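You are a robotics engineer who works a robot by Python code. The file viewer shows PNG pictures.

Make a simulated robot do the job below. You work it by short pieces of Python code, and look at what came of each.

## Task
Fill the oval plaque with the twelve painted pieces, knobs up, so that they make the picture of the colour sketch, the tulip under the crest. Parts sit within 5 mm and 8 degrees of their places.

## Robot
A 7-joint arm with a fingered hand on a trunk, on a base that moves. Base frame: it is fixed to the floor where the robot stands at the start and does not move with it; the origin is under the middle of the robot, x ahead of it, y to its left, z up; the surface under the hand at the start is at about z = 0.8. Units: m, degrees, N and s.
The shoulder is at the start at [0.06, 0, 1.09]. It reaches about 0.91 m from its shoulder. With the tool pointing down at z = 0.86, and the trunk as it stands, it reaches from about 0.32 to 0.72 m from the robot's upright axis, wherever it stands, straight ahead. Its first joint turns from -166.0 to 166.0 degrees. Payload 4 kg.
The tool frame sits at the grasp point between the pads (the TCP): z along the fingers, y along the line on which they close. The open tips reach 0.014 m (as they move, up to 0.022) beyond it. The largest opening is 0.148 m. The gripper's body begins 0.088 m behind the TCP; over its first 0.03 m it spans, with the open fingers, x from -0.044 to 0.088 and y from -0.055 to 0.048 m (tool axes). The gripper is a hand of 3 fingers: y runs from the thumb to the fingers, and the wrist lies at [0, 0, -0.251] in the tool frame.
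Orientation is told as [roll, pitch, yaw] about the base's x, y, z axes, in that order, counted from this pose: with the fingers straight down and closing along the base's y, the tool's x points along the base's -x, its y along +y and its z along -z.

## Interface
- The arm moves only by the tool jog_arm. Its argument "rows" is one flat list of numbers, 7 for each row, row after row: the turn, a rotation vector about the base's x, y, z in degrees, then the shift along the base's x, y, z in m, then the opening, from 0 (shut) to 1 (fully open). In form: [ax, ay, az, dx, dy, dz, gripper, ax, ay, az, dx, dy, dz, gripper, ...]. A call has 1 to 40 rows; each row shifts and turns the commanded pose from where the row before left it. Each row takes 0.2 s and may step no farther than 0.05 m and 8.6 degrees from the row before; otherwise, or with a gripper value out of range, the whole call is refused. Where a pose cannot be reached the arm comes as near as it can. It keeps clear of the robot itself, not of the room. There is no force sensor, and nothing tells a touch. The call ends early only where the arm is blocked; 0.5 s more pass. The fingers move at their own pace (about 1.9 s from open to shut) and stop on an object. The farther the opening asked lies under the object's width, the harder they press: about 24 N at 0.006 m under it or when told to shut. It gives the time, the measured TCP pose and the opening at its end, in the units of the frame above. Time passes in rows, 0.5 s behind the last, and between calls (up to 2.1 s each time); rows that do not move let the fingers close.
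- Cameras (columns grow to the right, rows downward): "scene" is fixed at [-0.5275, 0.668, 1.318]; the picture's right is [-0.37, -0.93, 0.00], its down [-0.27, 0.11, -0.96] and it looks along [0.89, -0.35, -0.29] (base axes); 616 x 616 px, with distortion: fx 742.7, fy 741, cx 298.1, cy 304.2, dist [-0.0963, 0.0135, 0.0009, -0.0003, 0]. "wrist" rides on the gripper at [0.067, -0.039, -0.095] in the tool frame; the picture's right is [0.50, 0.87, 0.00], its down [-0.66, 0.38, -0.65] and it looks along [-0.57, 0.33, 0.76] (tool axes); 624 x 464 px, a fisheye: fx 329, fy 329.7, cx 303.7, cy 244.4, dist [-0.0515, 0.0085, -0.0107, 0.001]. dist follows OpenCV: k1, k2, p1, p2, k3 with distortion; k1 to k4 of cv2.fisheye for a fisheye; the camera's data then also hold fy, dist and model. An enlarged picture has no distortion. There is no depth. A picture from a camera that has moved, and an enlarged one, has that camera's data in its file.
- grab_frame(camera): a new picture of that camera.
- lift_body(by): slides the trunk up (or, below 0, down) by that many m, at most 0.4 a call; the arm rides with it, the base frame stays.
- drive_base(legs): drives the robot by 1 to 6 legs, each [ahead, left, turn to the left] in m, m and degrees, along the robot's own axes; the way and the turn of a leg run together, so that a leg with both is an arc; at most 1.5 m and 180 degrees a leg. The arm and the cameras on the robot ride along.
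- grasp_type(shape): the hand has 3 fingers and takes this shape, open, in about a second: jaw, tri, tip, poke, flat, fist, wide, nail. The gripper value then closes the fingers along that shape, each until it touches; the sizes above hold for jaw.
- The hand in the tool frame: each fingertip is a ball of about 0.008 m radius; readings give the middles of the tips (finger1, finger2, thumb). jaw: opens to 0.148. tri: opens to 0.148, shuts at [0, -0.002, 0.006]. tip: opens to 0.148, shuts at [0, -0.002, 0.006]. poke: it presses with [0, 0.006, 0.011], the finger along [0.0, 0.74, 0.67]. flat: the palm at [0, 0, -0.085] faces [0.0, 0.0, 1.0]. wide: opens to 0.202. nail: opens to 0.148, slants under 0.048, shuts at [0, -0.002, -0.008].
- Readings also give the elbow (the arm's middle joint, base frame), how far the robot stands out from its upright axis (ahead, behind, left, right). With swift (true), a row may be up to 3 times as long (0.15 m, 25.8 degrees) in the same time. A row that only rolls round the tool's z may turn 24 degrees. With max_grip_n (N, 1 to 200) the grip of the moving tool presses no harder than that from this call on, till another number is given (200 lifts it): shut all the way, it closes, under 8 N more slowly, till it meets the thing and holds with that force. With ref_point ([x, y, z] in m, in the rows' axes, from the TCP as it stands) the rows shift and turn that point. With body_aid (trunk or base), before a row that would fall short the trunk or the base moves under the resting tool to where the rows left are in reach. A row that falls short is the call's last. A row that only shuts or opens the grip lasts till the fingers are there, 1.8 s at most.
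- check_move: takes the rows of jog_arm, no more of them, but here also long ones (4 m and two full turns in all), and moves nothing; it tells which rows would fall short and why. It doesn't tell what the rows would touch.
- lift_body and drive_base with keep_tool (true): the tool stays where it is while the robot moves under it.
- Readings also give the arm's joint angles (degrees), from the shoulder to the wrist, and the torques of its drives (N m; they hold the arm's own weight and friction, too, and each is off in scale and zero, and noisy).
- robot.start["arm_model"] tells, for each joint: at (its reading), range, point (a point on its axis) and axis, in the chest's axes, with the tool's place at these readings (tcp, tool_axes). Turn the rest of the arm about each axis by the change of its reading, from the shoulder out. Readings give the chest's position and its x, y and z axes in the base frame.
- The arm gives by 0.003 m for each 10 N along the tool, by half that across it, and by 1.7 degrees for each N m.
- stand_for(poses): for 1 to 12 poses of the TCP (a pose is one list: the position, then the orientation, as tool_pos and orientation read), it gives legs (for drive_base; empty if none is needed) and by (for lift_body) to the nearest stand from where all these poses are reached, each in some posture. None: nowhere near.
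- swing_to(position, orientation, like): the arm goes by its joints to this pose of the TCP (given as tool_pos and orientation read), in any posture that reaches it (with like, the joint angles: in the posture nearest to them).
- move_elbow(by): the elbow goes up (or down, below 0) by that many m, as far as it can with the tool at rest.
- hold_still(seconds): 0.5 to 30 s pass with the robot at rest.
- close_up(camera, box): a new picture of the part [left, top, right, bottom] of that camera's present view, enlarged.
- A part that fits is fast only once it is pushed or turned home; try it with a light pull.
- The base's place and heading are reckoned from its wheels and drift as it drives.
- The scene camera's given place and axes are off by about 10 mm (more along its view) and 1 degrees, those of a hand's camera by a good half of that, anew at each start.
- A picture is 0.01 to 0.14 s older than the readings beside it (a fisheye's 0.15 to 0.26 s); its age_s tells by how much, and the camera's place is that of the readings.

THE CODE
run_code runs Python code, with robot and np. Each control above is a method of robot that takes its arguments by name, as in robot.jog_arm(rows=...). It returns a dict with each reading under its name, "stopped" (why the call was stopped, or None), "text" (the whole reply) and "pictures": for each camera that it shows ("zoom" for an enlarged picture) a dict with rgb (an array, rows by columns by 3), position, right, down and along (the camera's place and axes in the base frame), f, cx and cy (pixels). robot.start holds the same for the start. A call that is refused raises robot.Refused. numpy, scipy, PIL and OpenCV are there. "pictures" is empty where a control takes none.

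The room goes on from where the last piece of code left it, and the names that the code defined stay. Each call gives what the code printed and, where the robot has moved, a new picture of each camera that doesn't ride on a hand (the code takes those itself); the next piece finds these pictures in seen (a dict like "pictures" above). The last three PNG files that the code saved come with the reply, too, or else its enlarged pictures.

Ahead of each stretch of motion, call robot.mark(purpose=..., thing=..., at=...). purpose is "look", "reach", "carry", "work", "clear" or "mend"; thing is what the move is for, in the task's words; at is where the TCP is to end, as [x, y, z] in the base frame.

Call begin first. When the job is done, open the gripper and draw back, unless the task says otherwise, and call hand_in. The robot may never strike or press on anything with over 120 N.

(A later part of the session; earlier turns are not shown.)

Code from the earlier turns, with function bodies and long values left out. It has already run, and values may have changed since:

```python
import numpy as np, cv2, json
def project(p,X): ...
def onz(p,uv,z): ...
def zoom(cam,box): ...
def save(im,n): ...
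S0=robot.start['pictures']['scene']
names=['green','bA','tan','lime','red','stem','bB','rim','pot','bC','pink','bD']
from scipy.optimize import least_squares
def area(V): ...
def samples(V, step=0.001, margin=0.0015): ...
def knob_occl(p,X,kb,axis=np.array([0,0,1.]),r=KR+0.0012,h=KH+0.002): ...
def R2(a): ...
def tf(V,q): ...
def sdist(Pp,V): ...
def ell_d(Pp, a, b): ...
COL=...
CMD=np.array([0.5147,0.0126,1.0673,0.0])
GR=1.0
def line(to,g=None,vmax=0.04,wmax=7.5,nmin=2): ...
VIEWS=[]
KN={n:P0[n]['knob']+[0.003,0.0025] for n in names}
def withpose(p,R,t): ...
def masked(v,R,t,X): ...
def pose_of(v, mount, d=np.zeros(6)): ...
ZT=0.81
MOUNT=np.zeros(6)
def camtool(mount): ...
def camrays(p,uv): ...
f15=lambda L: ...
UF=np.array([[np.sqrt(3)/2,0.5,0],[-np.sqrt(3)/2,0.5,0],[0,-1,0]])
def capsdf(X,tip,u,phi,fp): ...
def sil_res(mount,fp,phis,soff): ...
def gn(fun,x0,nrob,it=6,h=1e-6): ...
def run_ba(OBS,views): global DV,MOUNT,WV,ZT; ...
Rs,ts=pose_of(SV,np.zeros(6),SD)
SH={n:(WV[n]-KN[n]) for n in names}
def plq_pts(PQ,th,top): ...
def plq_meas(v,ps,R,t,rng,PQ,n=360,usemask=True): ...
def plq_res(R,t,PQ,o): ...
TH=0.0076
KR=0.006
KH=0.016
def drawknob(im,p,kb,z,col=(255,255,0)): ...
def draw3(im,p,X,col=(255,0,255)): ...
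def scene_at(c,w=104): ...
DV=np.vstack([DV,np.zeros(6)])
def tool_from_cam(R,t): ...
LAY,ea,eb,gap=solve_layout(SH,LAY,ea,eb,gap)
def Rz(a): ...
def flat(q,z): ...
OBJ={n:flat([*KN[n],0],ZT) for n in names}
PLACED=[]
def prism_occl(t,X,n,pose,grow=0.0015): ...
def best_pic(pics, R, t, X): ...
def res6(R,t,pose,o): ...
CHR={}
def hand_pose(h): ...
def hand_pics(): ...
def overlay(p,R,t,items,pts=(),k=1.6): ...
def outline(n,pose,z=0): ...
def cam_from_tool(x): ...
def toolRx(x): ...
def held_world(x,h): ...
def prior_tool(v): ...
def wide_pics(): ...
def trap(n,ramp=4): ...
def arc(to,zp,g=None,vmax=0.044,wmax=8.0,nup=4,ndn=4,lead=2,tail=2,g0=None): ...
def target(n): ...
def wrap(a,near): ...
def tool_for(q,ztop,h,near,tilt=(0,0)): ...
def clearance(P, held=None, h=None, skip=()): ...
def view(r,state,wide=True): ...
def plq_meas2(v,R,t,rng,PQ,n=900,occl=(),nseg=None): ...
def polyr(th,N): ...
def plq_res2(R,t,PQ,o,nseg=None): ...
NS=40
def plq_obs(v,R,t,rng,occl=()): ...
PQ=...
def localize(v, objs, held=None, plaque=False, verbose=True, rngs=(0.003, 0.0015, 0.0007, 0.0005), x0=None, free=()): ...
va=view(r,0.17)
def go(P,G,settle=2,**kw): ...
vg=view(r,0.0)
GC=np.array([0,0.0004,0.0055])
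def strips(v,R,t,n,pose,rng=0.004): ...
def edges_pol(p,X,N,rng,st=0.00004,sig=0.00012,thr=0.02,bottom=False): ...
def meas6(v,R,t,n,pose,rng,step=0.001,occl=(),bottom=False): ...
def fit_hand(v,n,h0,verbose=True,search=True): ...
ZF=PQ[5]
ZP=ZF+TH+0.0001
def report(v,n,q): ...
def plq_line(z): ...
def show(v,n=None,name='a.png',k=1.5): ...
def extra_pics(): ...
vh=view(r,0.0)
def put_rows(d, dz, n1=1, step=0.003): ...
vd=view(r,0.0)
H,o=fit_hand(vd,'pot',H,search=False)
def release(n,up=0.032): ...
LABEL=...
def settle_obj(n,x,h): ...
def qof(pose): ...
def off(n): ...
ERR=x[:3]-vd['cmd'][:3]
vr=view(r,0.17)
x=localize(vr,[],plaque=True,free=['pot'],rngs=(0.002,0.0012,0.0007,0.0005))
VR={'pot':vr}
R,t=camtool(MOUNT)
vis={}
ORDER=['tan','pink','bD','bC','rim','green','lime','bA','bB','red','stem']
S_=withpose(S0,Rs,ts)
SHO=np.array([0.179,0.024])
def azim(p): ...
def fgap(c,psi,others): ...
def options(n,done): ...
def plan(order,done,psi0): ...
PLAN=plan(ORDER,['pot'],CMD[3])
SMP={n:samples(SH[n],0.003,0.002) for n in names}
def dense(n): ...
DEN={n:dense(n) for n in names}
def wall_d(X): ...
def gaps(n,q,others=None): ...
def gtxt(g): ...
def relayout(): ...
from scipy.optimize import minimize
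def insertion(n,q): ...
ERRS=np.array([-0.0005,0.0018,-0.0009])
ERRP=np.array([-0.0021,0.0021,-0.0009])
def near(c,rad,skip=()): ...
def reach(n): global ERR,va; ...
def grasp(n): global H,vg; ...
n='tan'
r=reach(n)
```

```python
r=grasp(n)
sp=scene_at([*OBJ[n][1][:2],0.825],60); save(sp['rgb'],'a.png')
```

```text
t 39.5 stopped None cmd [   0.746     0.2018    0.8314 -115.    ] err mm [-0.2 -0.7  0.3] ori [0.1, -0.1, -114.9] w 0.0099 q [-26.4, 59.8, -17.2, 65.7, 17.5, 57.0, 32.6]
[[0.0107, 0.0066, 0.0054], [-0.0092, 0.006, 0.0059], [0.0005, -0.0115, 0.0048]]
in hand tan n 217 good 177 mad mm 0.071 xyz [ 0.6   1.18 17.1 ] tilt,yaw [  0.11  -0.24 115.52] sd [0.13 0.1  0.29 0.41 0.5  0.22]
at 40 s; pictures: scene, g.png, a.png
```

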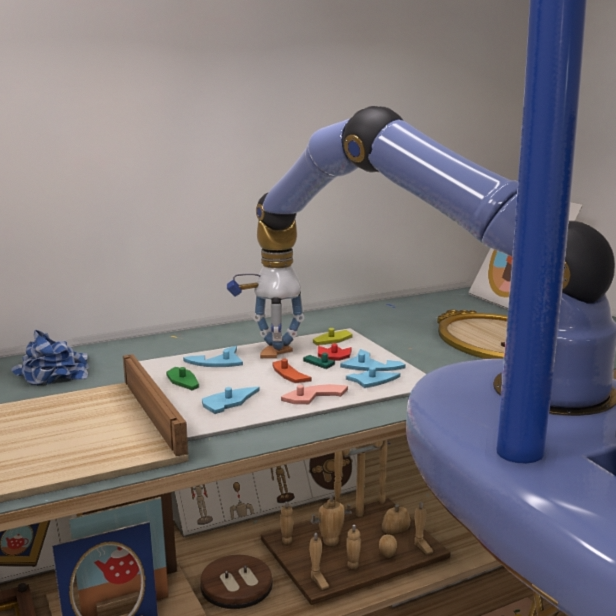

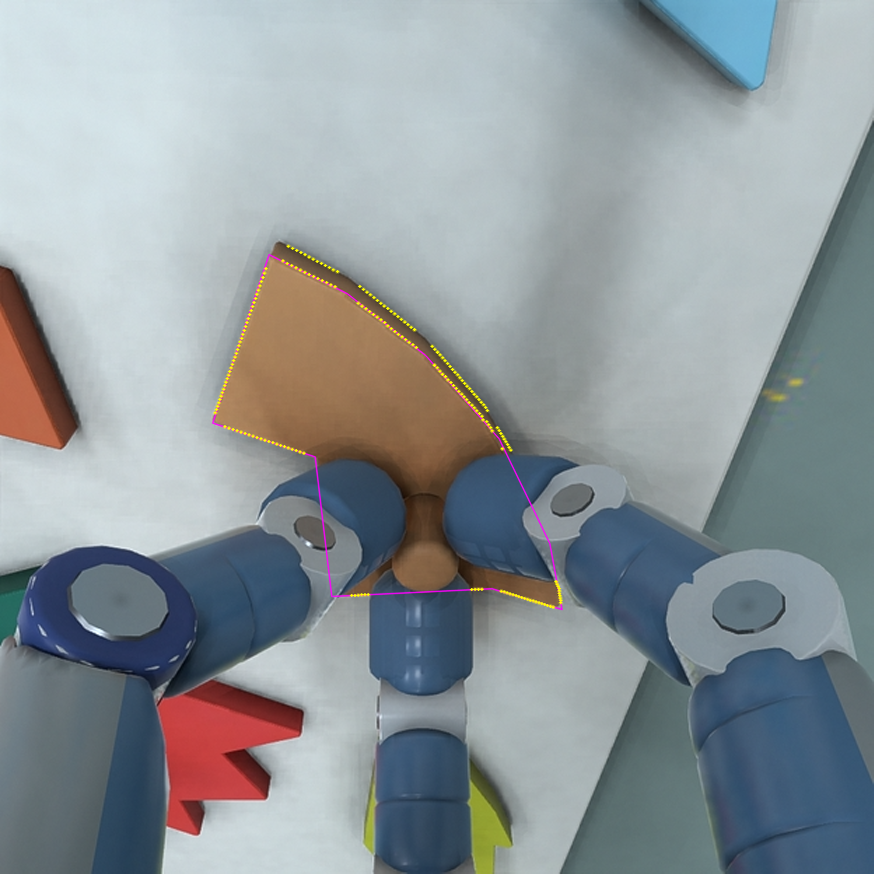

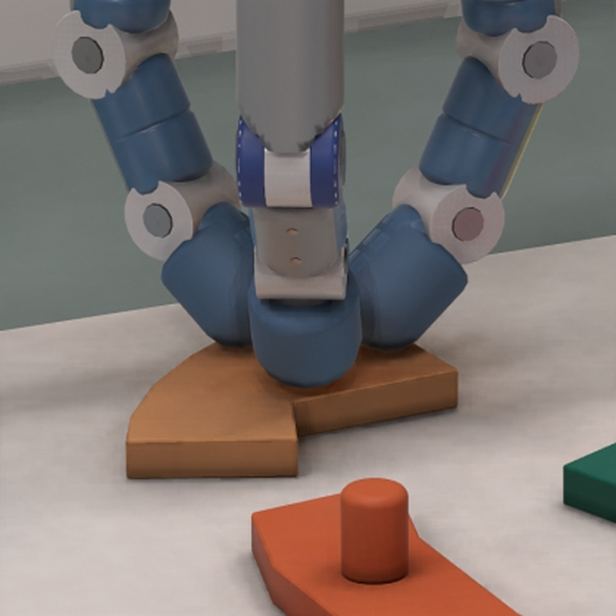

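```python
x=localize(vg,near(OBJ[n][1],0.2,PLACED+[n]),(n,H)); print('tool over the top face mm',(x[2]-ZT)*1000, held_world(x,H)[1]-OBJ[n][1])
save(np.clip(strips(vg,*camtool(MOUNT),n,hand_pose(H),0.003)*1.3,0,255).astype(np.uint8),'a.png')
```

```text
hand at [0.7461 0.2018 0.8316] [   0.15   -0.11 -114.86] true-cmd [0.08 0.03 0.22] 0.14 sd [0.07 0.07 0.1  0.05 0.03 0.03] n {'bA': 65, 'lime': 55, 'red': 74, 'stem': 48, 'bB': 100, 'rim': 153}  mad 0.066
tool over the top face mm 17.023217637336273 [ 0.00036386  0.00038192 -0.0000794 ]
at 40 s; pictures: a.png
```

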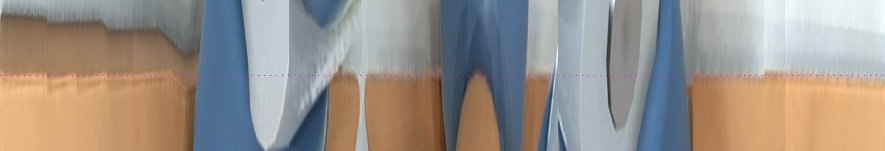

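```python
q=relayout()[n]
robot.mark(purpose='carry',thing=LABEL[n],at=[float(q[0]),float(q[1]),0.828])
r=go(*line(CMD+[0,0,0.005,0])); w=view(r,0.0,wide=False); H,o=fit_hand(w,n,H,search=False)
for k in range(3):
    r=robot.hold_still(seconds=1.0); w=view(r,0.0,wide=False); H,o=fit_hand(w,n,H,search=False)
print(r['grip_width'])
```

```text
t 40.4 stopped None cmd [   0.746     0.2018    0.8364 -115.    ] err mm [ 0.4 -1.7 -0.8] ori [0.1, -0.1, -114.9] w 0.0094 q [-26.4, 59.2, -17.2, 65.9, 17.4, 57.3, 32.6]
in hand tan n 214 good 180 mad mm 0.049 xyz [ 0.6   1.09 16.2 ] tilt,yaw [ -0.29  -0.37 114.92] sd [0.13 0.1  0.28 0.4  0.53 0.22]
in hand tan n 214 good 180 mad mm 0.044 xyz [ 0.6   1.09 16.2 ] tilt,yaw [ -0.3   -0.37 114.92] sd [0.13 0.1  0.28 0.4  0.53 0.22]
in hand tan n 214 good 178 mad mm 0.07 xyz [ 0.61  1.09 16.19] tilt,yaw [ -0.29  -0.37 114.91] sd [0.13 0.1  0.28 0.41 0.53 0.22]
in hand tan n 214 good 180 mad mm 0.06 xyz [ 0.6   1.09 16.19] tilt,yaw [ -0.29  -0.35 114.9 ] sd [0.13 0.1  0.28 0.4  0.53 0.22]
0.0094
at 43 s; pictures: scene, 476_zoom.png, 477_zoom.png, 478_zoom.png
```

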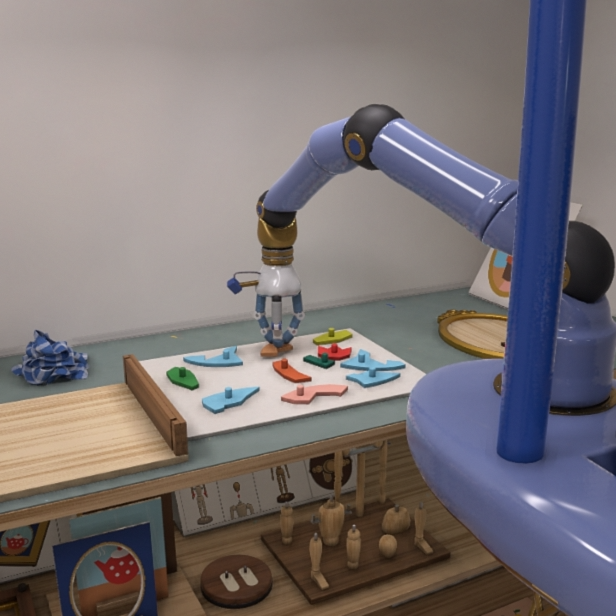

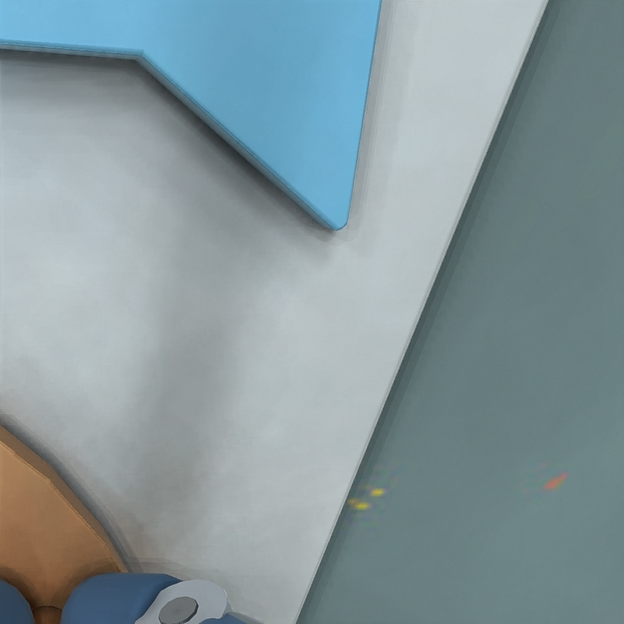

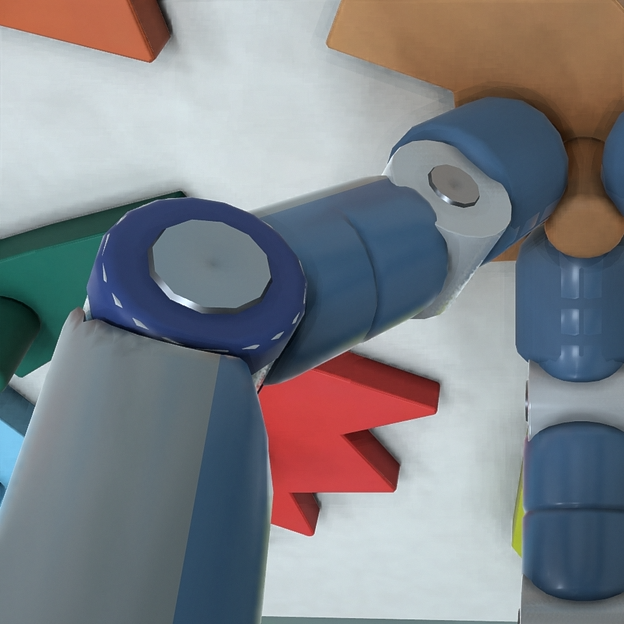

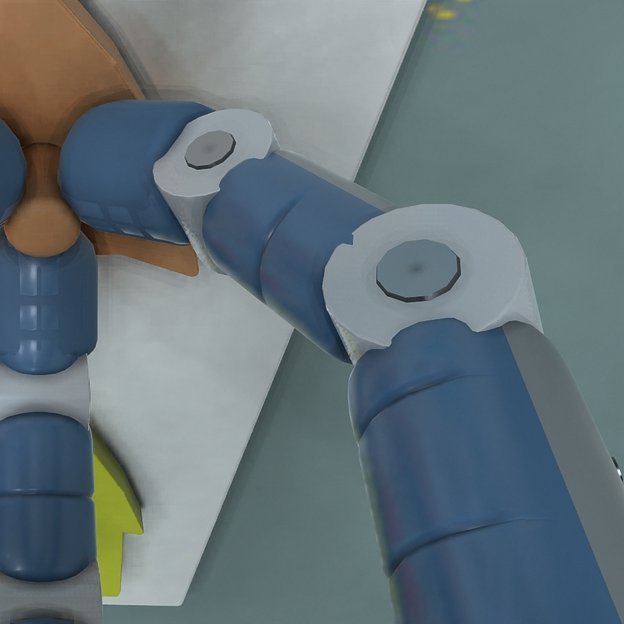

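```python
def look(n,r,search=False):
    global H,ERR,vh
    vh=view(r,0.0); vh['pics']+=extra_pics(); H,o=fit_hand(vh,n,H,search=search)
    x=localize(vh,[m for m in PLACED if m!=n],(n,H),plaque=True); ERR=x[:3]-CMD[:3]
    Ro,to=held_world(x,H); mid=to-Ro[:,2]*TH/2; vh['q']=np.array([mid[0],mid[1],np.arctan2(Ro[1,0],Ro[0,0])]); vh['zb']=outline(n,(Ro,to),-TH)[:,2]-ZF
    d=dq(vh['q'],QF); print('off final mm',np.round(d[:2]*1000,2),'deg',round(np.degrees(d[2]),2),'| underside',np.round(np.array([vh['zb'].min(),vh['zb'].max()])*1000,1),'| gaps',gtxt(gaps(n,vh['q'])))
def dq(a,b): return np.r_[a[:2]-b[:2],np.radians(wrap(np.degrees(a[2]-b[2]),0))]
def carry(n,hov=0.013):
    global QF,QI,ERR
    QF=relayout()[n]; QI=insertion(n,QF); print('final-nominal',np.round(dq(QF,target(n))*[1e3,1e3,57.3],2),gtxt(gaps(n,QF)),'\ninsert-final',np.round(dq(QI,QF)*[1e3,1e3,57.3],2),gtxt(gaps(n,QI)))
    ERR=ERRP.copy(); T=tool_for(QI,ZP+hov,H,PLAN[n][1]); T[:3]-=ERR
    P,G=arc(T,0.876,vmax=0.04,tail=3,ndn=5); c=clearance(P,n,H); print(len(P),c); assert c[0]>0.003
    robot.mark(purpose='carry',thing=LABEL[n],at=[float(QF[0]),float(QF[1]),0.828])
    r=go(P,G); assert r['grip_width']>0.005,'lost it'
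    look(n,r,search=True); return r
r=carry(n); show(vh,n)
```

```text
final-nominal [ 0.18 -0.09  0.14] {'wall': 0.81, 'pot': 0.92} 
insert-final [ 1.15  0.4  -1.07] {'wall': 1.28, 'pot': 1.25}
22 (np.float64(0.0203), ('piece-knob', 'red', 7))
t 48.5 stopped None cmd [  0.5637  -0.2063   0.8422 -15.8868] err mm [ 0.4 -1.6 -0.6] ori [-0.1, -0.2, -16.1] w 0.009 q [33.7, 37.3, 3.5, 107.7, -3.8, 34.9, -101.7]
in hand tan n 205 good 158 mad mm 0.079 xyz [ 0.36  1.   16.03] tilt,yaw [  0.07   0.54 116.7 ] sd [0.14 0.1  0.29 0.43 0.58 0.25]
hand at [ 0.5619 -0.2044  0.8411] [ -0.19  -0.12 -15.96] true-cmd [-1.81  1.95 -1.15] -0.07 sd [0.11 0.1  0.15 0.07 0.05 0.12] n {'pot': 72} 545 mad 0.042
off final mm [ 1.43 -0.01] deg 0.65 | underside [12.8 13.4] | gaps {'wall': 1.5, 'pot': -0.34}
at 49 s; pictures: scene, a.png
```

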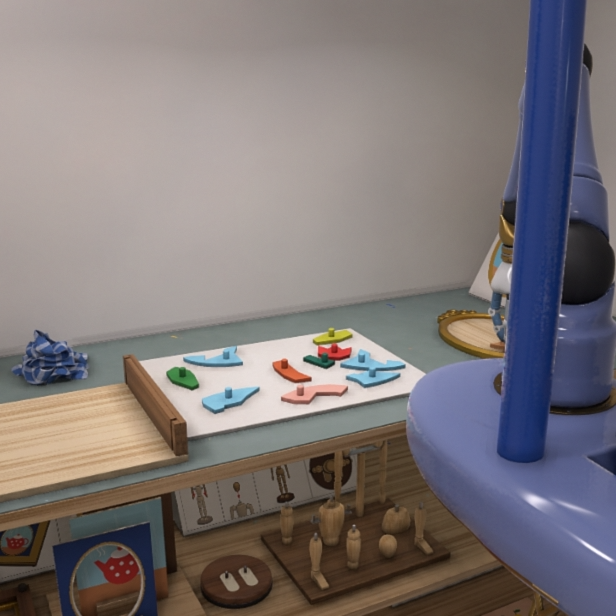

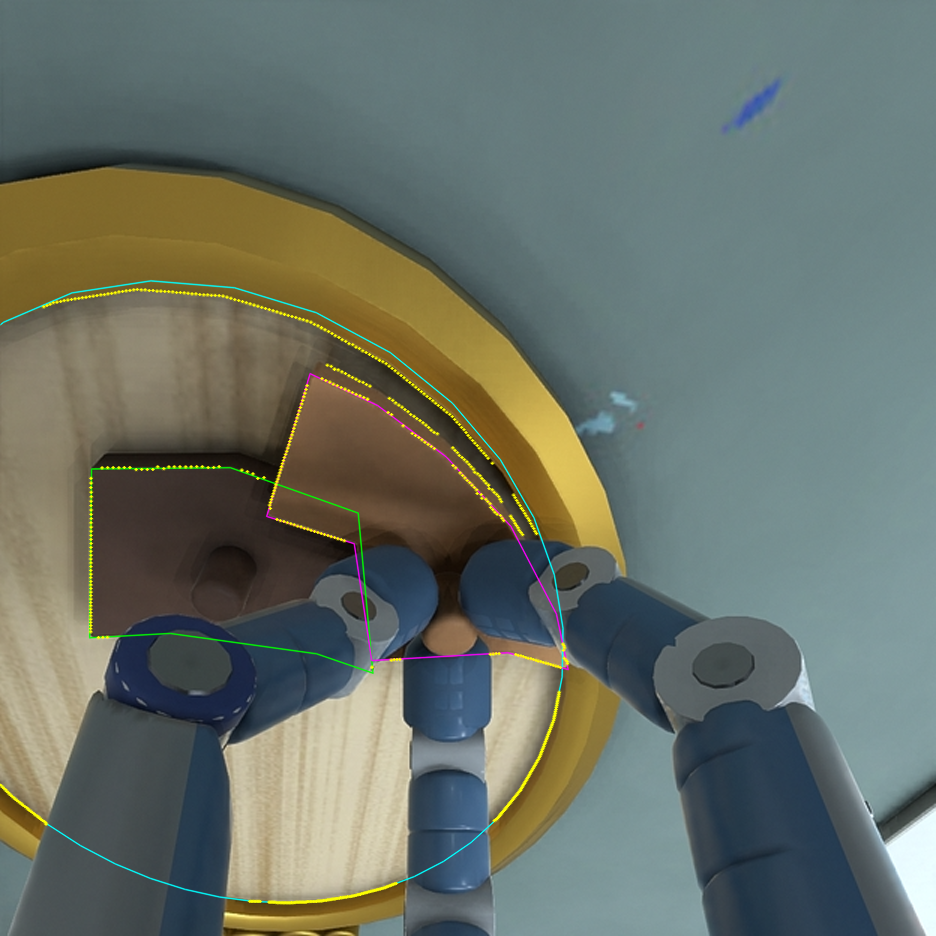

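```python
def step_to(n,q,under,mode='min',rows=None):
    # bring the held piece to plan pose q, its underside to the given height over the floor
    d=dq(vh['q'],q); zb=vh['zb'].min() if mode=='min' else vh['zb'].mean(); dz=zb-under
    k=rows or max(2,int(np.ceil(dz/0.002))); s=trap(k,1.2)[1:]; lat=np.minimum(1,np.arange(1,k+1)/max(1,k-1 if k<3 else 2))
    P=[CMD+[-d[0]*a,-d[1]*a,-dz*b,-np.degrees(d[2])*a] for a,b in zip(lat,s)]
    r=go(P,[GR]*k); look(n,r); return r
r=step_to(n,QI,0.0095); print('off insertion',np.round(dq(vh['q'],QI)*[1e3,1e3,57.3],2)); show(vh,n)
```

```text
t 49.4 stopped None cmd [  0.5634  -0.2059   0.8389 -17.6116] err mm [ 0.1 -0.5 -0.6] ori [0.0, -0.1, -17.6] w 0.0088 q [33.2, 37.7, 3.1, 107.7, -3.5, 34.5, -100.4]
in hand tan n 205 good 145 mad mm 0.103 xyz [ 0.39  1.01 15.88] tilt,yaw [  0.24   0.43 114.49] sd [0.15 0.1  0.29 0.42 0.6  0.24]
hand at [ 0.5624 -0.2034  0.8383] [ -0.13  -0.07 -17.58] true-cmd [-1.03  2.51 -0.68] 0.03 sd [0.11 0.11 0.15 0.06 0.05 0.12] n {'pot': 74} 528 mad 0.033
off final mm [1.94 0.97] deg -3.18 | underside [10.  10.8] | gaps {'wall': 0.77, 'pot': 1.22}
off insertion [ 0.79  0.57 -2.11]
at 49 s; pictures: scene, a.png
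```

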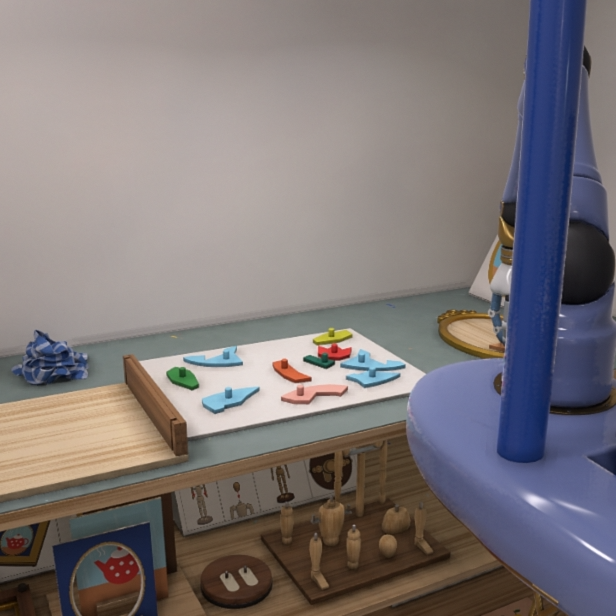

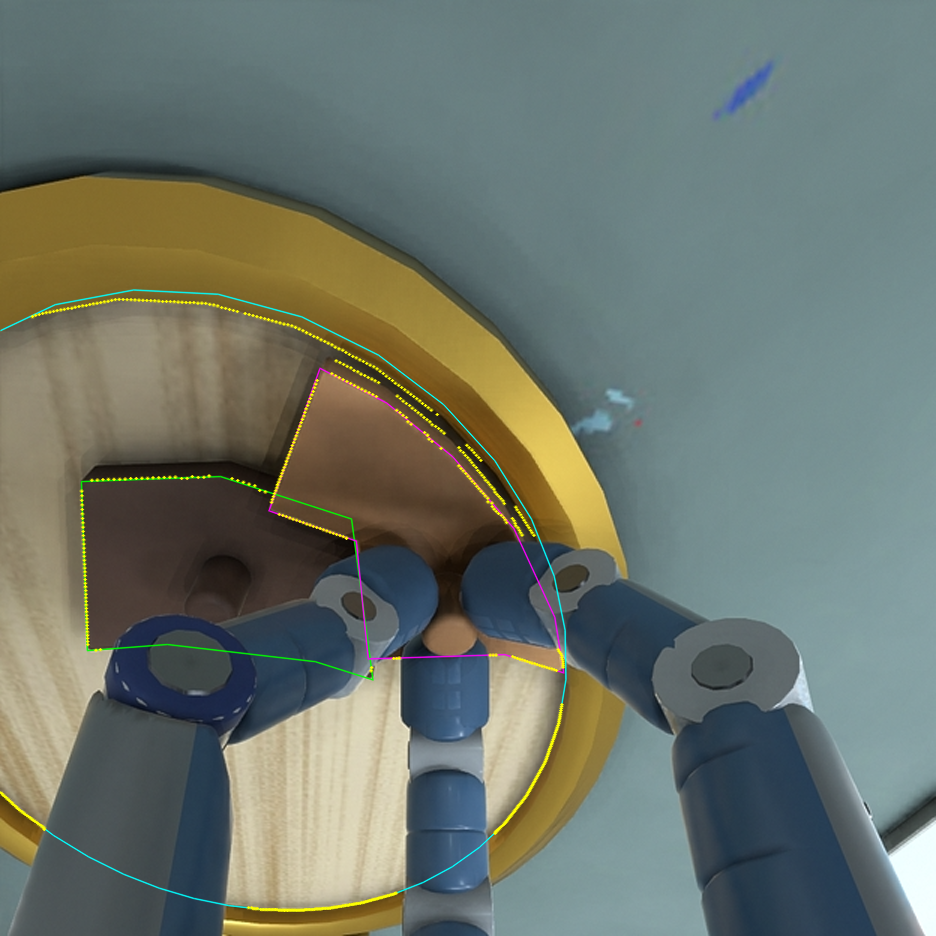

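```python
def relayout(G=0.003,wg=0.0005):
    N0={n:target(n) for n in names}; L={n:(qof(OBJ[n]) if n in PLACED else N0[n]) for n in names}; free=[n for n in names if n not in PLACED]
    Wd={n:tf(SH[n],N0[n]) for n in names}; pairs=[]; rims=[]
    for n in names:
        X=tf(SMP[n][2],N0[n]); N=SMP[n][3]@R2(N0[n][2]).T
        D=np.array([sdist(X+N*0.0015,Wd[m])[0] if m!=n else np.full(len(X),9) for m in names]+[wall_d(X+N*0.0015)]); k=D.argmin(0)
        for j,m in enumerate(names):
            idx=np.where((k==j)&(D.min(0)<0.001))[0]
            if len(idx) and (n in free or m in free): pairs.append((n,m,idx,sdist(X[idx],Wd[m])[1]))
        idx=np.where(k==12)[0]
        if len(idx) and n in free: rims.append((n,idx))
    x0=np.array([L[n] for n in free]).ravel()
    def res(x):
        Q=dict(L); Q.update(zip(free,x.reshape(-1,3))); r=[]
        for n,m,idx,e in pairs:
            X=tf(SMP[n][2][idx],Q[n]); U=tf(SH[m],Q[m]); A=U[e]; d=U[(e+1)%len(U)]-A; d/=np.linalg.norm(d,axis=1,keepdims=True)
            g=np.sign(area(U))*((X-A)[:,0]*d[:,1]-(X-A)[:,1]*d[:,0]); r.append(np.exp(-g*1000/1.0)/len(idx)**0.3)
        for n,idx in rims: r.append(6*np.maximum(0,wg-wall_d(tf(SMP[n][2][idx],Q[n])))*1000)
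        return np.concatenate(r+[((x-x0).reshape(-1,3)*[60,60,2.5]).ravel()])
    x=least_squares(res,x0,x_scale=np.tile([1e-3,1e-3,2e-2],len(free))).x
    return dict(zip(free,x.reshape(-1,3)))
Lq=relayout()
for m,qq in Lq.items():
    X=tf(DEN[m],qq); g={'wall':wall_d(X).min()}
    for k in names:
        if k!=m: g[k]=sdist(X,tf(SH[k],Lq[k] if k in Lq else qof(OBJ[k])))[0].min()
    print(m,np.round(dq(qq,target(m))*[1e3,1e3,57.3],2),gtxt(g))
QF=Lq[n]
r=step_to(n,vh['q'],0.0035,rows=4); show(vh,n)
```

```text
green [0.37 0.14 0.37] {'wall': 0.27, 'bA': 1.16, 'stem': 1.49, 'rim': 0.62, 'bC': 1.84}
bA [ 0.36 -0.07 -0.1 ] {'wall': -0.07, 'green': 1.16, 'red': 1.11, 'stem': 1.41, 'bB': 1.6}
tan [-0.38  0.26  0.11] {'wall': 0.21, 'pot': 1.41, 'bC': 1.67, 'pink': 2.12}
lime [ 0.57 -0.66 -0.4 ] {'wall': 0.32, 'stem': 1.65, 'bB': 1.12, 'rim': 0.96, 'bD': 1.59}
red [ 0.5  -0.31  0.1 ] {'bA': 1.13, 'stem': 1.55, 'bB': 1.31}
stem [ 0.48 -0.31  0.06] {'green': 1.51, 'bA': 1.4, 'lime': 1.65, 'red': 1.57, 'bB': 1.02, 'rim': 1.5}
bB [ 0.65 -0.51  0.02] {'wall': -0.05, 'bA': 1.6, 'lime': 1.14, 'red': 1.31, 'stem': 1.4}
rim [ 0.34 -0.02 -0.02] {'green': 0.5, 'lime': 1.04, 'stem': 1.48, 'pot': 0.98, 'bC': 1.47, 'bD': 1.64}
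bC [0.15 0.74 0.04] {'wall': 0.31, 'green': 1.84, 'tan': 1.67, 'rim': 1.47, 'pot': 2.16}
pink [-0.38 -0.27  0.3 ] {'wall': 0.14, 'tan': 2.12, 'pot': 1.23, 'bD': 1.83}
bD [ 0.11 -0.82 -0.14] {'wall': 0.32, 'lime': 1.6, 'rim': 1.69, 'pot': 1.67, 'pink': 1.82}
t 50.7 stopped None cmd [  0.5634  -0.2059   0.8324 -17.6116] err mm [-0.1 -0.8 -0.2] ori [0.0, -0.2, -17.6] w 0.0088 q [33.3, 38.5, 3.0, 107.6, -3.6, 33.8, -100.3]
in hand tan n 158 good 117 mad mm 0.053 xyz [ 0.66  0.81 15.69] tilt,yaw [  0.25  -0.09 114.57] sd [0.26 0.37 0.47 0.45 0.58 0.3 ]
hand at [ 0.5627 -0.2039  0.8321] [ -0.09  -0.07 -17.58] true-cmd [-0.69  2.01 -0.27] 0.03 sd [0.11 0.11 0.14 0.06 0.05 0.12] n {'pot': 82} 489 mad 0.024
off final mm [ 2.65 -0.02] deg -3.07 | underside [4.2 4.6] | gaps {'wall': 1.22, 'pot': 0.59}
at 51 s; pictures: scene, a.png
```

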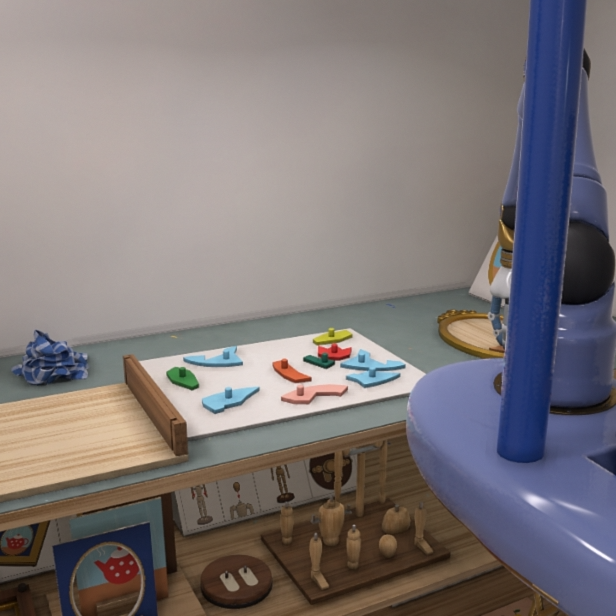

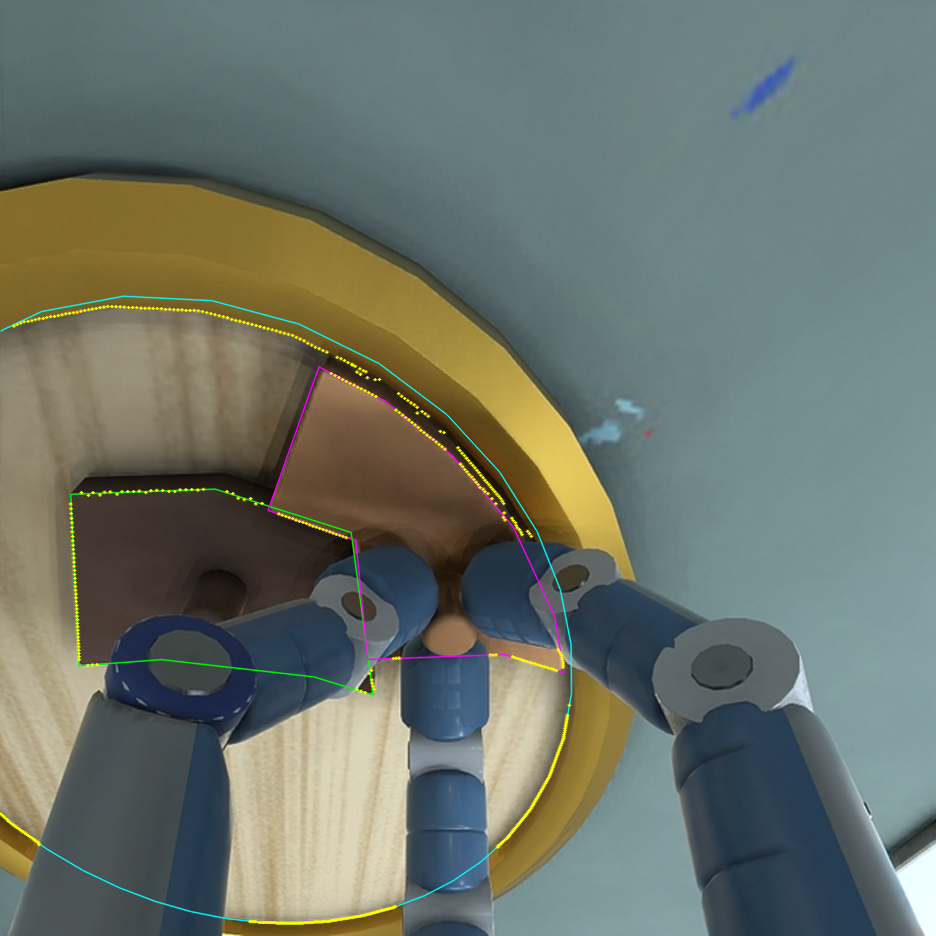

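```python
def meas6(v,R,t,n,pose,rng,step=0.001,occl=(),bottom=False):
    Ro,to=pose; V=SH[n]; E,T,X,N=samples(V,step,0.0018); c=(t-to)@Ro
    w=TH*((c[:2]-X)*N).sum(1)/c[2]; out=[]
    for z,sel in ((0,~((w>0.00015)&(w<0.0009))),(-TH,(w>0.00015)&bottom)):
        if sel.sum()==0: continue
        Xl=np.c_[X[sel],np.full(sel.sum(),z)]; X3=Xl@Ro.T+to; N3=np.c_[N[sel],np.zeros(sel.sum())]@Ro.T; e=E[sel]
        ok=~masked(v,R,t,X3)&~knob_occl(dict(position=t),X3,to,Ro[:,2],h=KH+0.001)
        if z<0: ok&=~prism_occl(t,X3+N3*0.0006,n,pose,0.0)
        for m,pm in occl:
            if m==n: continue
            if np.linalg.norm(pm[1]-to)<0.12: ok&=~knob_occl(dict(position=t),X3,pm[1],pm[0][:,2],h=KH+0.001)
            if np.linalg.norm(pm[1]-to)<0.2: ok&=~prism_occl(t,X3,m,pm)
        k=best_pic(v['pics'],R,t,X3)
        for j in set(k[ok])-{-1}:
            q=ok&(k==j); s,o,ct=edges_pol(withpose(v['pics'][j],R,t),X3[q],N3[q],rng,bottom=z<0)
            ch=ct/(ct.sum(1,keepdims=True)+1e-6); o&=np.linalg.norm(ch-CHR[n],axis=1)<(0.11 if z==0 else 0.15)
            d=(X3[q]+N3[q]*s[:,None]-t)@R.T; d/=np.linalg.norm(d,axis=1,keepdims=True); eq=e[q][o]
            out.append((np.c_[V[eq],np.full(len(eq),z)],np.c_[V[(eq+1)%len(V)],np.full(len(eq),z)],d[o],eq))
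    if not out: return np.zeros((0,3)),np.zeros((0,3)),np.zeros((0,3)),np.zeros(0,int)
    return [np.concatenate(q) for q in zip(*out)]
def fit_hand(v,n,h0,verbose=True,search=True,bottom=True):
    R,t=camtool(MOUNT); pr=np.array([GC[0],GC[1],0.016,0,0]); sd=np.array([0.0006,0.0006,0.0006,0.02,0.02]); best=None
    for dy in ((0,-2,2,-4,4) if search else (0,-1.5,1.5)):
        h=np.array(h0,float); h[5]+=np.radians(dy)
        for rng in (0.0015,0.001,0.0007,0.0005)[0 if search else 1:]:
            o=meas6(v,R,t,n,hand_pose(h),rng,step=0.0007,bottom=bottom); m=len(o[0])
            h,C,rr=gn(lambda x:np.r_[res6(R,t,hand_pose(x),o)/(0.0001+rng*0.1),(x[:5]-pr)/sd,(x[5]-h0[5])/0.2],h,m)
        sc=np.sum(np.abs(rr[:m])<1)
        if best is None or sc>best[0]: best=(sc,h,C,rr,m,o)
    sc,h,C,rr,m,o=best; v['oh']=o; v['h']=h
    if verbose: print('in hand',n,'n',m,'good',sc,'mad mm',round(np.median(np.abs(rr[:m]))*0.15,3),'xyz',np.round(h[:3]*1000,2),'tilt,yaw',np.round(np.degrees(h[3:]),2),'sd',np.round(np.sqrt(np.diag(C))*[1e3,1e3,1e3,57,57,57],2))
    return h,o
GC=np.array([0,0.0008,0.0055])
def look(n,r,search=False,bottom=True):
    global H,ERR,vh
    vh=view(r,0.0); vh['pics']+=extra_pics(); H,o=fit_hand(vh,n,H,search=search,bottom=bottom)
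    x=localize(vh,[m for m in PLACED if m!=n],(n,H),plaque=True); ERR=x[:3]-CMD[:3]
    Ro,to=held_world(x,H); mid=to-Ro[:,2]*TH/2; vh['q']=np.array([mid[0],mid[1],np.arctan2(Ro[1,0],Ro[0,0])]); vh['zb']=outline(n,(Ro,to),-TH)[:,2]-ZF
    d=dq(vh['q'],QF); print('off final mm',np.round(d[:2]*1000,2),'deg',round(np.degrees(d[2]),2),'| underside',np.round(np.array([vh['zb'].min(),vh['zb'].max()])*1000,1),'| gaps',gtxt(gaps(n,vh['q'])))
def step_to(n,q,under,mode='min',rows=None,nl=None):
    d=dq(vh['q'],q); zb=vh['zb'].min() if mode=='min' else vh['zb'].mean(); dz=zb-under
    k=rows or max(3,int(np.ceil(dz/0.002))); s=trap(k,1.2)[1:]; nl=nl or k; lat=np.r_[trap(nl,nl/2)[1:],np.ones(k-nl)]
    P=[CMD+[-d[0]*a,-d[1]*a,-dz*b,-np.degrees(d[2])*a] for a,b in zip(lat,s)]
    r=go(P,[GR]*k); look(n,r,bottom=under>0.006); return r
look(n,r,bottom=False)
r=step_to(n,QF,0.0,mode='mean',rows=5,nl=4); show(vh,n)
```

```text
in hand tan n 143 good 125 mad mm 0.044 xyz [ 0.53  1.07 15.82] tilt,yaw [  0.45   0.14 114.37] sd [0.15 0.1  0.38 0.42 0.72 0.26]
hand at [ 0.5627 -0.2039  0.8321] [ -0.08  -0.07 -17.59] true-cmd [-0.69  2.   -0.26] 0.02 sd [0.11 0.11 0.14 0.06 0.05 0.12] n {'pot': 83} 489 mad 0.023
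off final mm [2.78 0.15] deg -3.28 | underside [3.9 4.7] | gaps {'wall': 1.14, 'pot': 0.65}
t 52.2 stopped None cmd [  0.5606  -0.206    0.828  -14.332 ] err mm [ 0.1 -1.1  1. ] ori [-0.1, -0.1, -14.5] w 0.009 q [33.1, 38.6, 2.5, 108.0, -3.0, 33.3, -104.3]
in hand tan n 150 good 132 mad mm 0.041 xyz [ 0.36  1.09 15.63] tilt,yaw [  0.06   0.05 114.03] sd [0.14 0.1  0.38 0.41 0.75 0.25]
hand at [ 0.5599 -0.2047  0.8283] [ -0.08  -0.05 -14.41] true-cmd [-0.72  1.32  0.27] -0.08 sd [0.1  0.11 0.12 0.06 0.04 0.11] n {'pot': 109} 477 mad 0.023
off final mm [ 0.13 -0.63] deg -0.43 | underside [0.5 0.7] | gaps {'wall': 0.7, 'pot': 0.86}
at 52 s; pictures: scene, a.png
```

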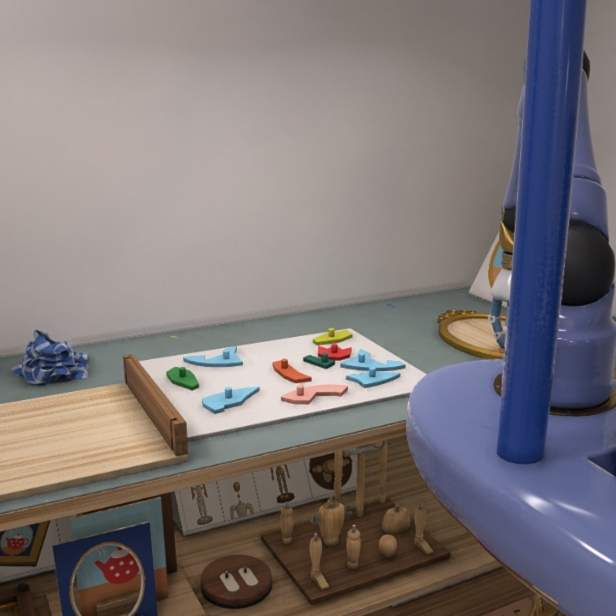

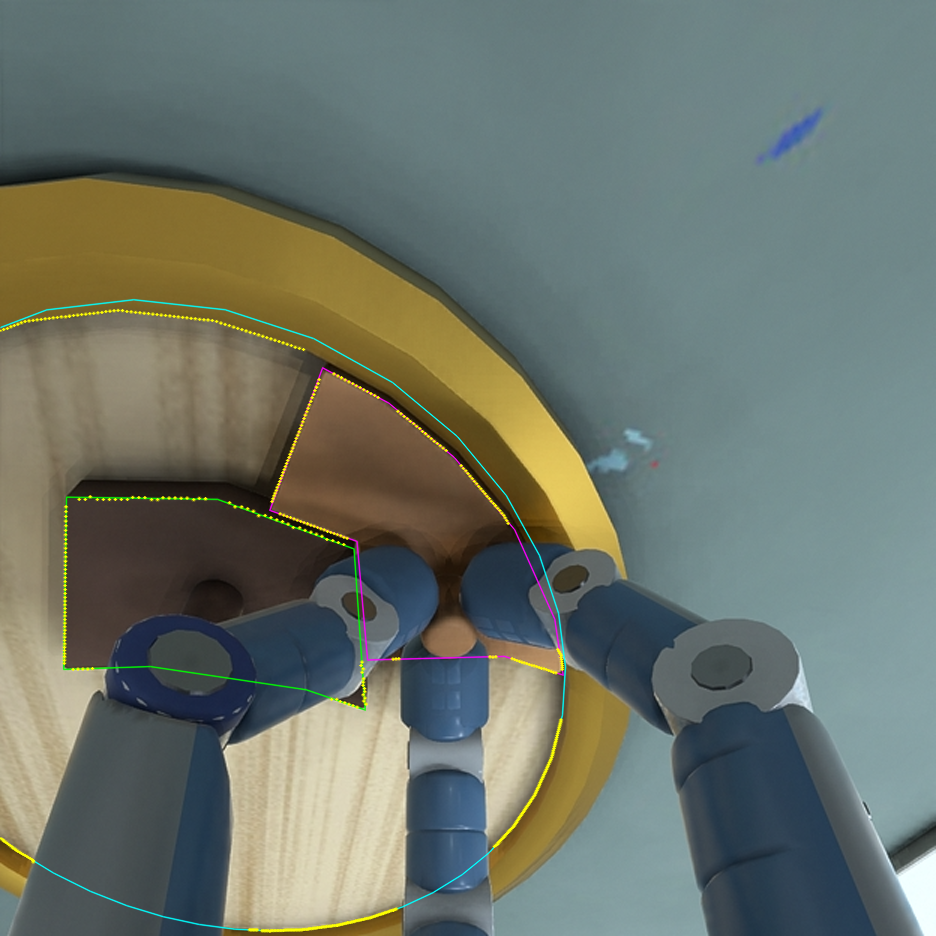

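```python
def finish(n,fix=1.0):
    global vr,ERR
    d=dq(vh['q'],QF)*fix; dz=min(max(vh['zb'].mean(),0),0.001)
    A=CMD+[-d[0],-d[1],-dz,-np.degrees(d[2])]; OBJ[n]=flat(vh['q']-d*0.8,ZP)
    if n not in PLACED: PLACED.append(n)
    robot.mark(purpose='clear',thing=LABEL[n],at=[float(A[0]),float(A[1]),float(A[2]+0.032)])
    s=trap(5,2)[1:]; pre=[A,A] if np.abs(d*[1e3,1e3,57]).max()>0.01 else []
    P=pre+[A]+[A+[0,0,0.032*k,0] for k in s]; r=go(P,[0.0]*len(pre)+[0.17]*(len(P)-len(pre)))
    vr=view(r,0.17); vr['pics']+=extra_pics(); nb=[m for m in PLACED if m!=n]
    x=localize(vr,[],plaque=True,rngs=(0.003,0.0015),verbose=False)
    x=localize(vr,nb,plaque=True,free=[n],rngs=(0.0012,0.0008,0.0006,0.0005),x0=x); OBJ[n]=vr['free'][n]; VR[n]=vr
    print(n,'lies: off nominal',off(n),'off final',np.round(dq(qof(OBJ[n]),QF)*[1e3,1e3,57.3],2),gtxt(gaps(n,qof(OBJ[n])))); return r
r=finish(n); show(vr)
```

```text
t 55.1 stopped None cmd [  0.5605  -0.2054   0.8594 -13.8992] err mm [-0.1  0.1 -1. ] ori [-0.1, -0.3, -13.9] w 0.0244 q [33.5, 34.7, 3.1, 108.2, -3.0, 37.0, -104.7]
hand at [ 0.5594 -0.2038  0.8581] [ -0.13  -0.11 -13.91] true-cmd [-1.08  1.64 -1.33] -0.01 sd [0.12 0.13 0.15 0.07 0.05 0.12] n {'pot': 80, 'tan': 94} 432 mad 0.04
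   tan moved [ 0.31 -0.12] -0.16 sd [0.2  0.2  0.34]
tan lies: off nominal (array([-0.05,  0.02]), np.float64(-0.13)) off final [ 0.33 -0.24 -0.25] {'wall': 0.6, 'pot': 1.14}
at 55 s; pictures: scene, a.png
```

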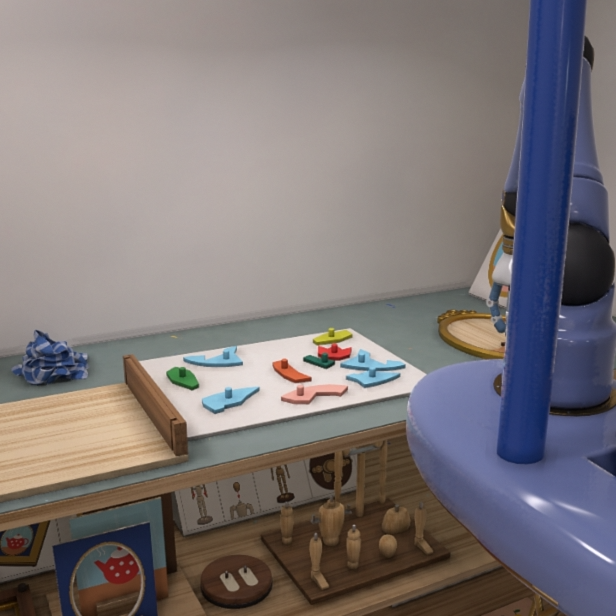

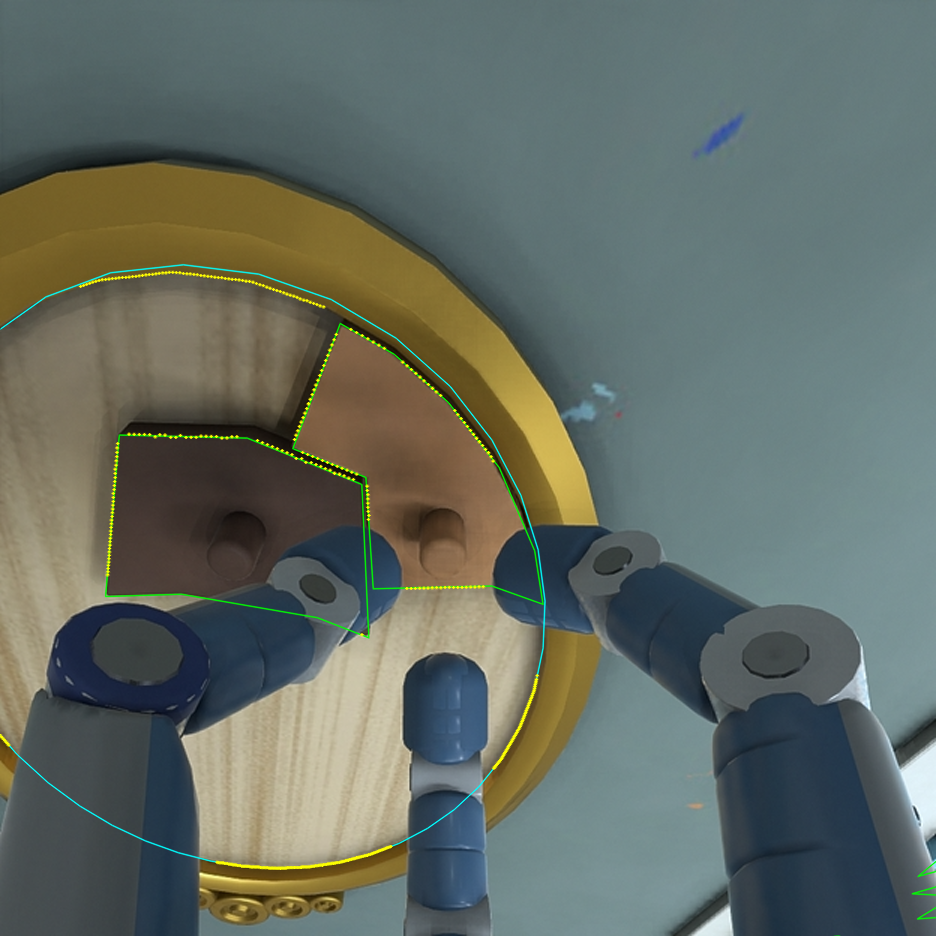

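```python
PTS={n:[] for n in names}
for i,v in enumerate(VIEWS[:5]):
    R,t=pose_of(v,MOUNT,DV[i]); w=dict(full=v['full'],mask=v['mask'])
    for m,p in v['z'].items():
        w['pics']=[p]; pose=flat([*KN[m],0],ZT); o=meas6(w,R,t,m,pose,0.0008,step=0.0005,occl=[(k,flat([*KN[k],0],ZT)) for k in names])
        if len(o[0]):
            D=o[2]@R; X=t+D*((ZT-t[2])/D[:,2])[:,None]; PTS[m].append(np.c_[X[:,:2]-KN[m],o[3],np.full(len(X),i)])
im=np.full((500,1440,3),255,np.uint8)
for m in names:
    PTS[m]=np.vstack(PTS[m]); X=tf(PTS[m][:,:2],target(m)); d=wall_d(X); qq=(X-PQ[:2])@R2(PQ[2]); th=np.degrees(np.arctan2(qq[:,1]/PQ[4],qq[:,0]/PQ[3]))%360
    for a,b in zip(th,d):
        if b<0.003: cv2.circle(im,(int(a*4),int(450-b*1.5e5)),1,COL[m],-1)
    X=tf(SH[m],target(m)); d=wall_d(X); qq=(X-PQ[:2])@R2(PQ[2]); th=np.degrees(np.arctan2(qq[:,1]/PQ[4],qq[:,0]/PQ[3]))%360
    for a,b in zip(th,d):
        if b<0.003: cv2.circle(im,(int(a*4),int(450-b*1.5e5)),4,(0,0,0),1)
for k in range(4): cv2.line(im,(0,450-150*k),(1440,450-150*k),(0,0,0))
for k in range(40): cv2.line(im,(36*k,440),(36*k,460),(0,0,0))
save(im,'a.png')
im=np.full((1200,1200,3),255,np.uint8)
for m in names:
    d=sdist(PTS[m][:,:2],SH[m])[0]; X=tf(PTS[m][:,:2],LAY[m])*1.0+LAY[m][:2]*0.25
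    for p_,e in zip(X,d): cv2.circle(im,(int(600-p_[1]*3600),int(600-p_[0]*3600)),1,(255,0,0) if e>0.0002 else (0,0,255) if e<-0.0002 else (170,170,170),-1)
    for p_ in tf(SH[m],LAY[m])+LAY[m][:2]*0.25: cv2.circle(im,(int(600-p_[1]*3600),int(600-p_[0]*3600)),3,(0,0,0),1)
save(im,'b.png')
```

```text
at 55 s; pictures: a.png, b.png
```

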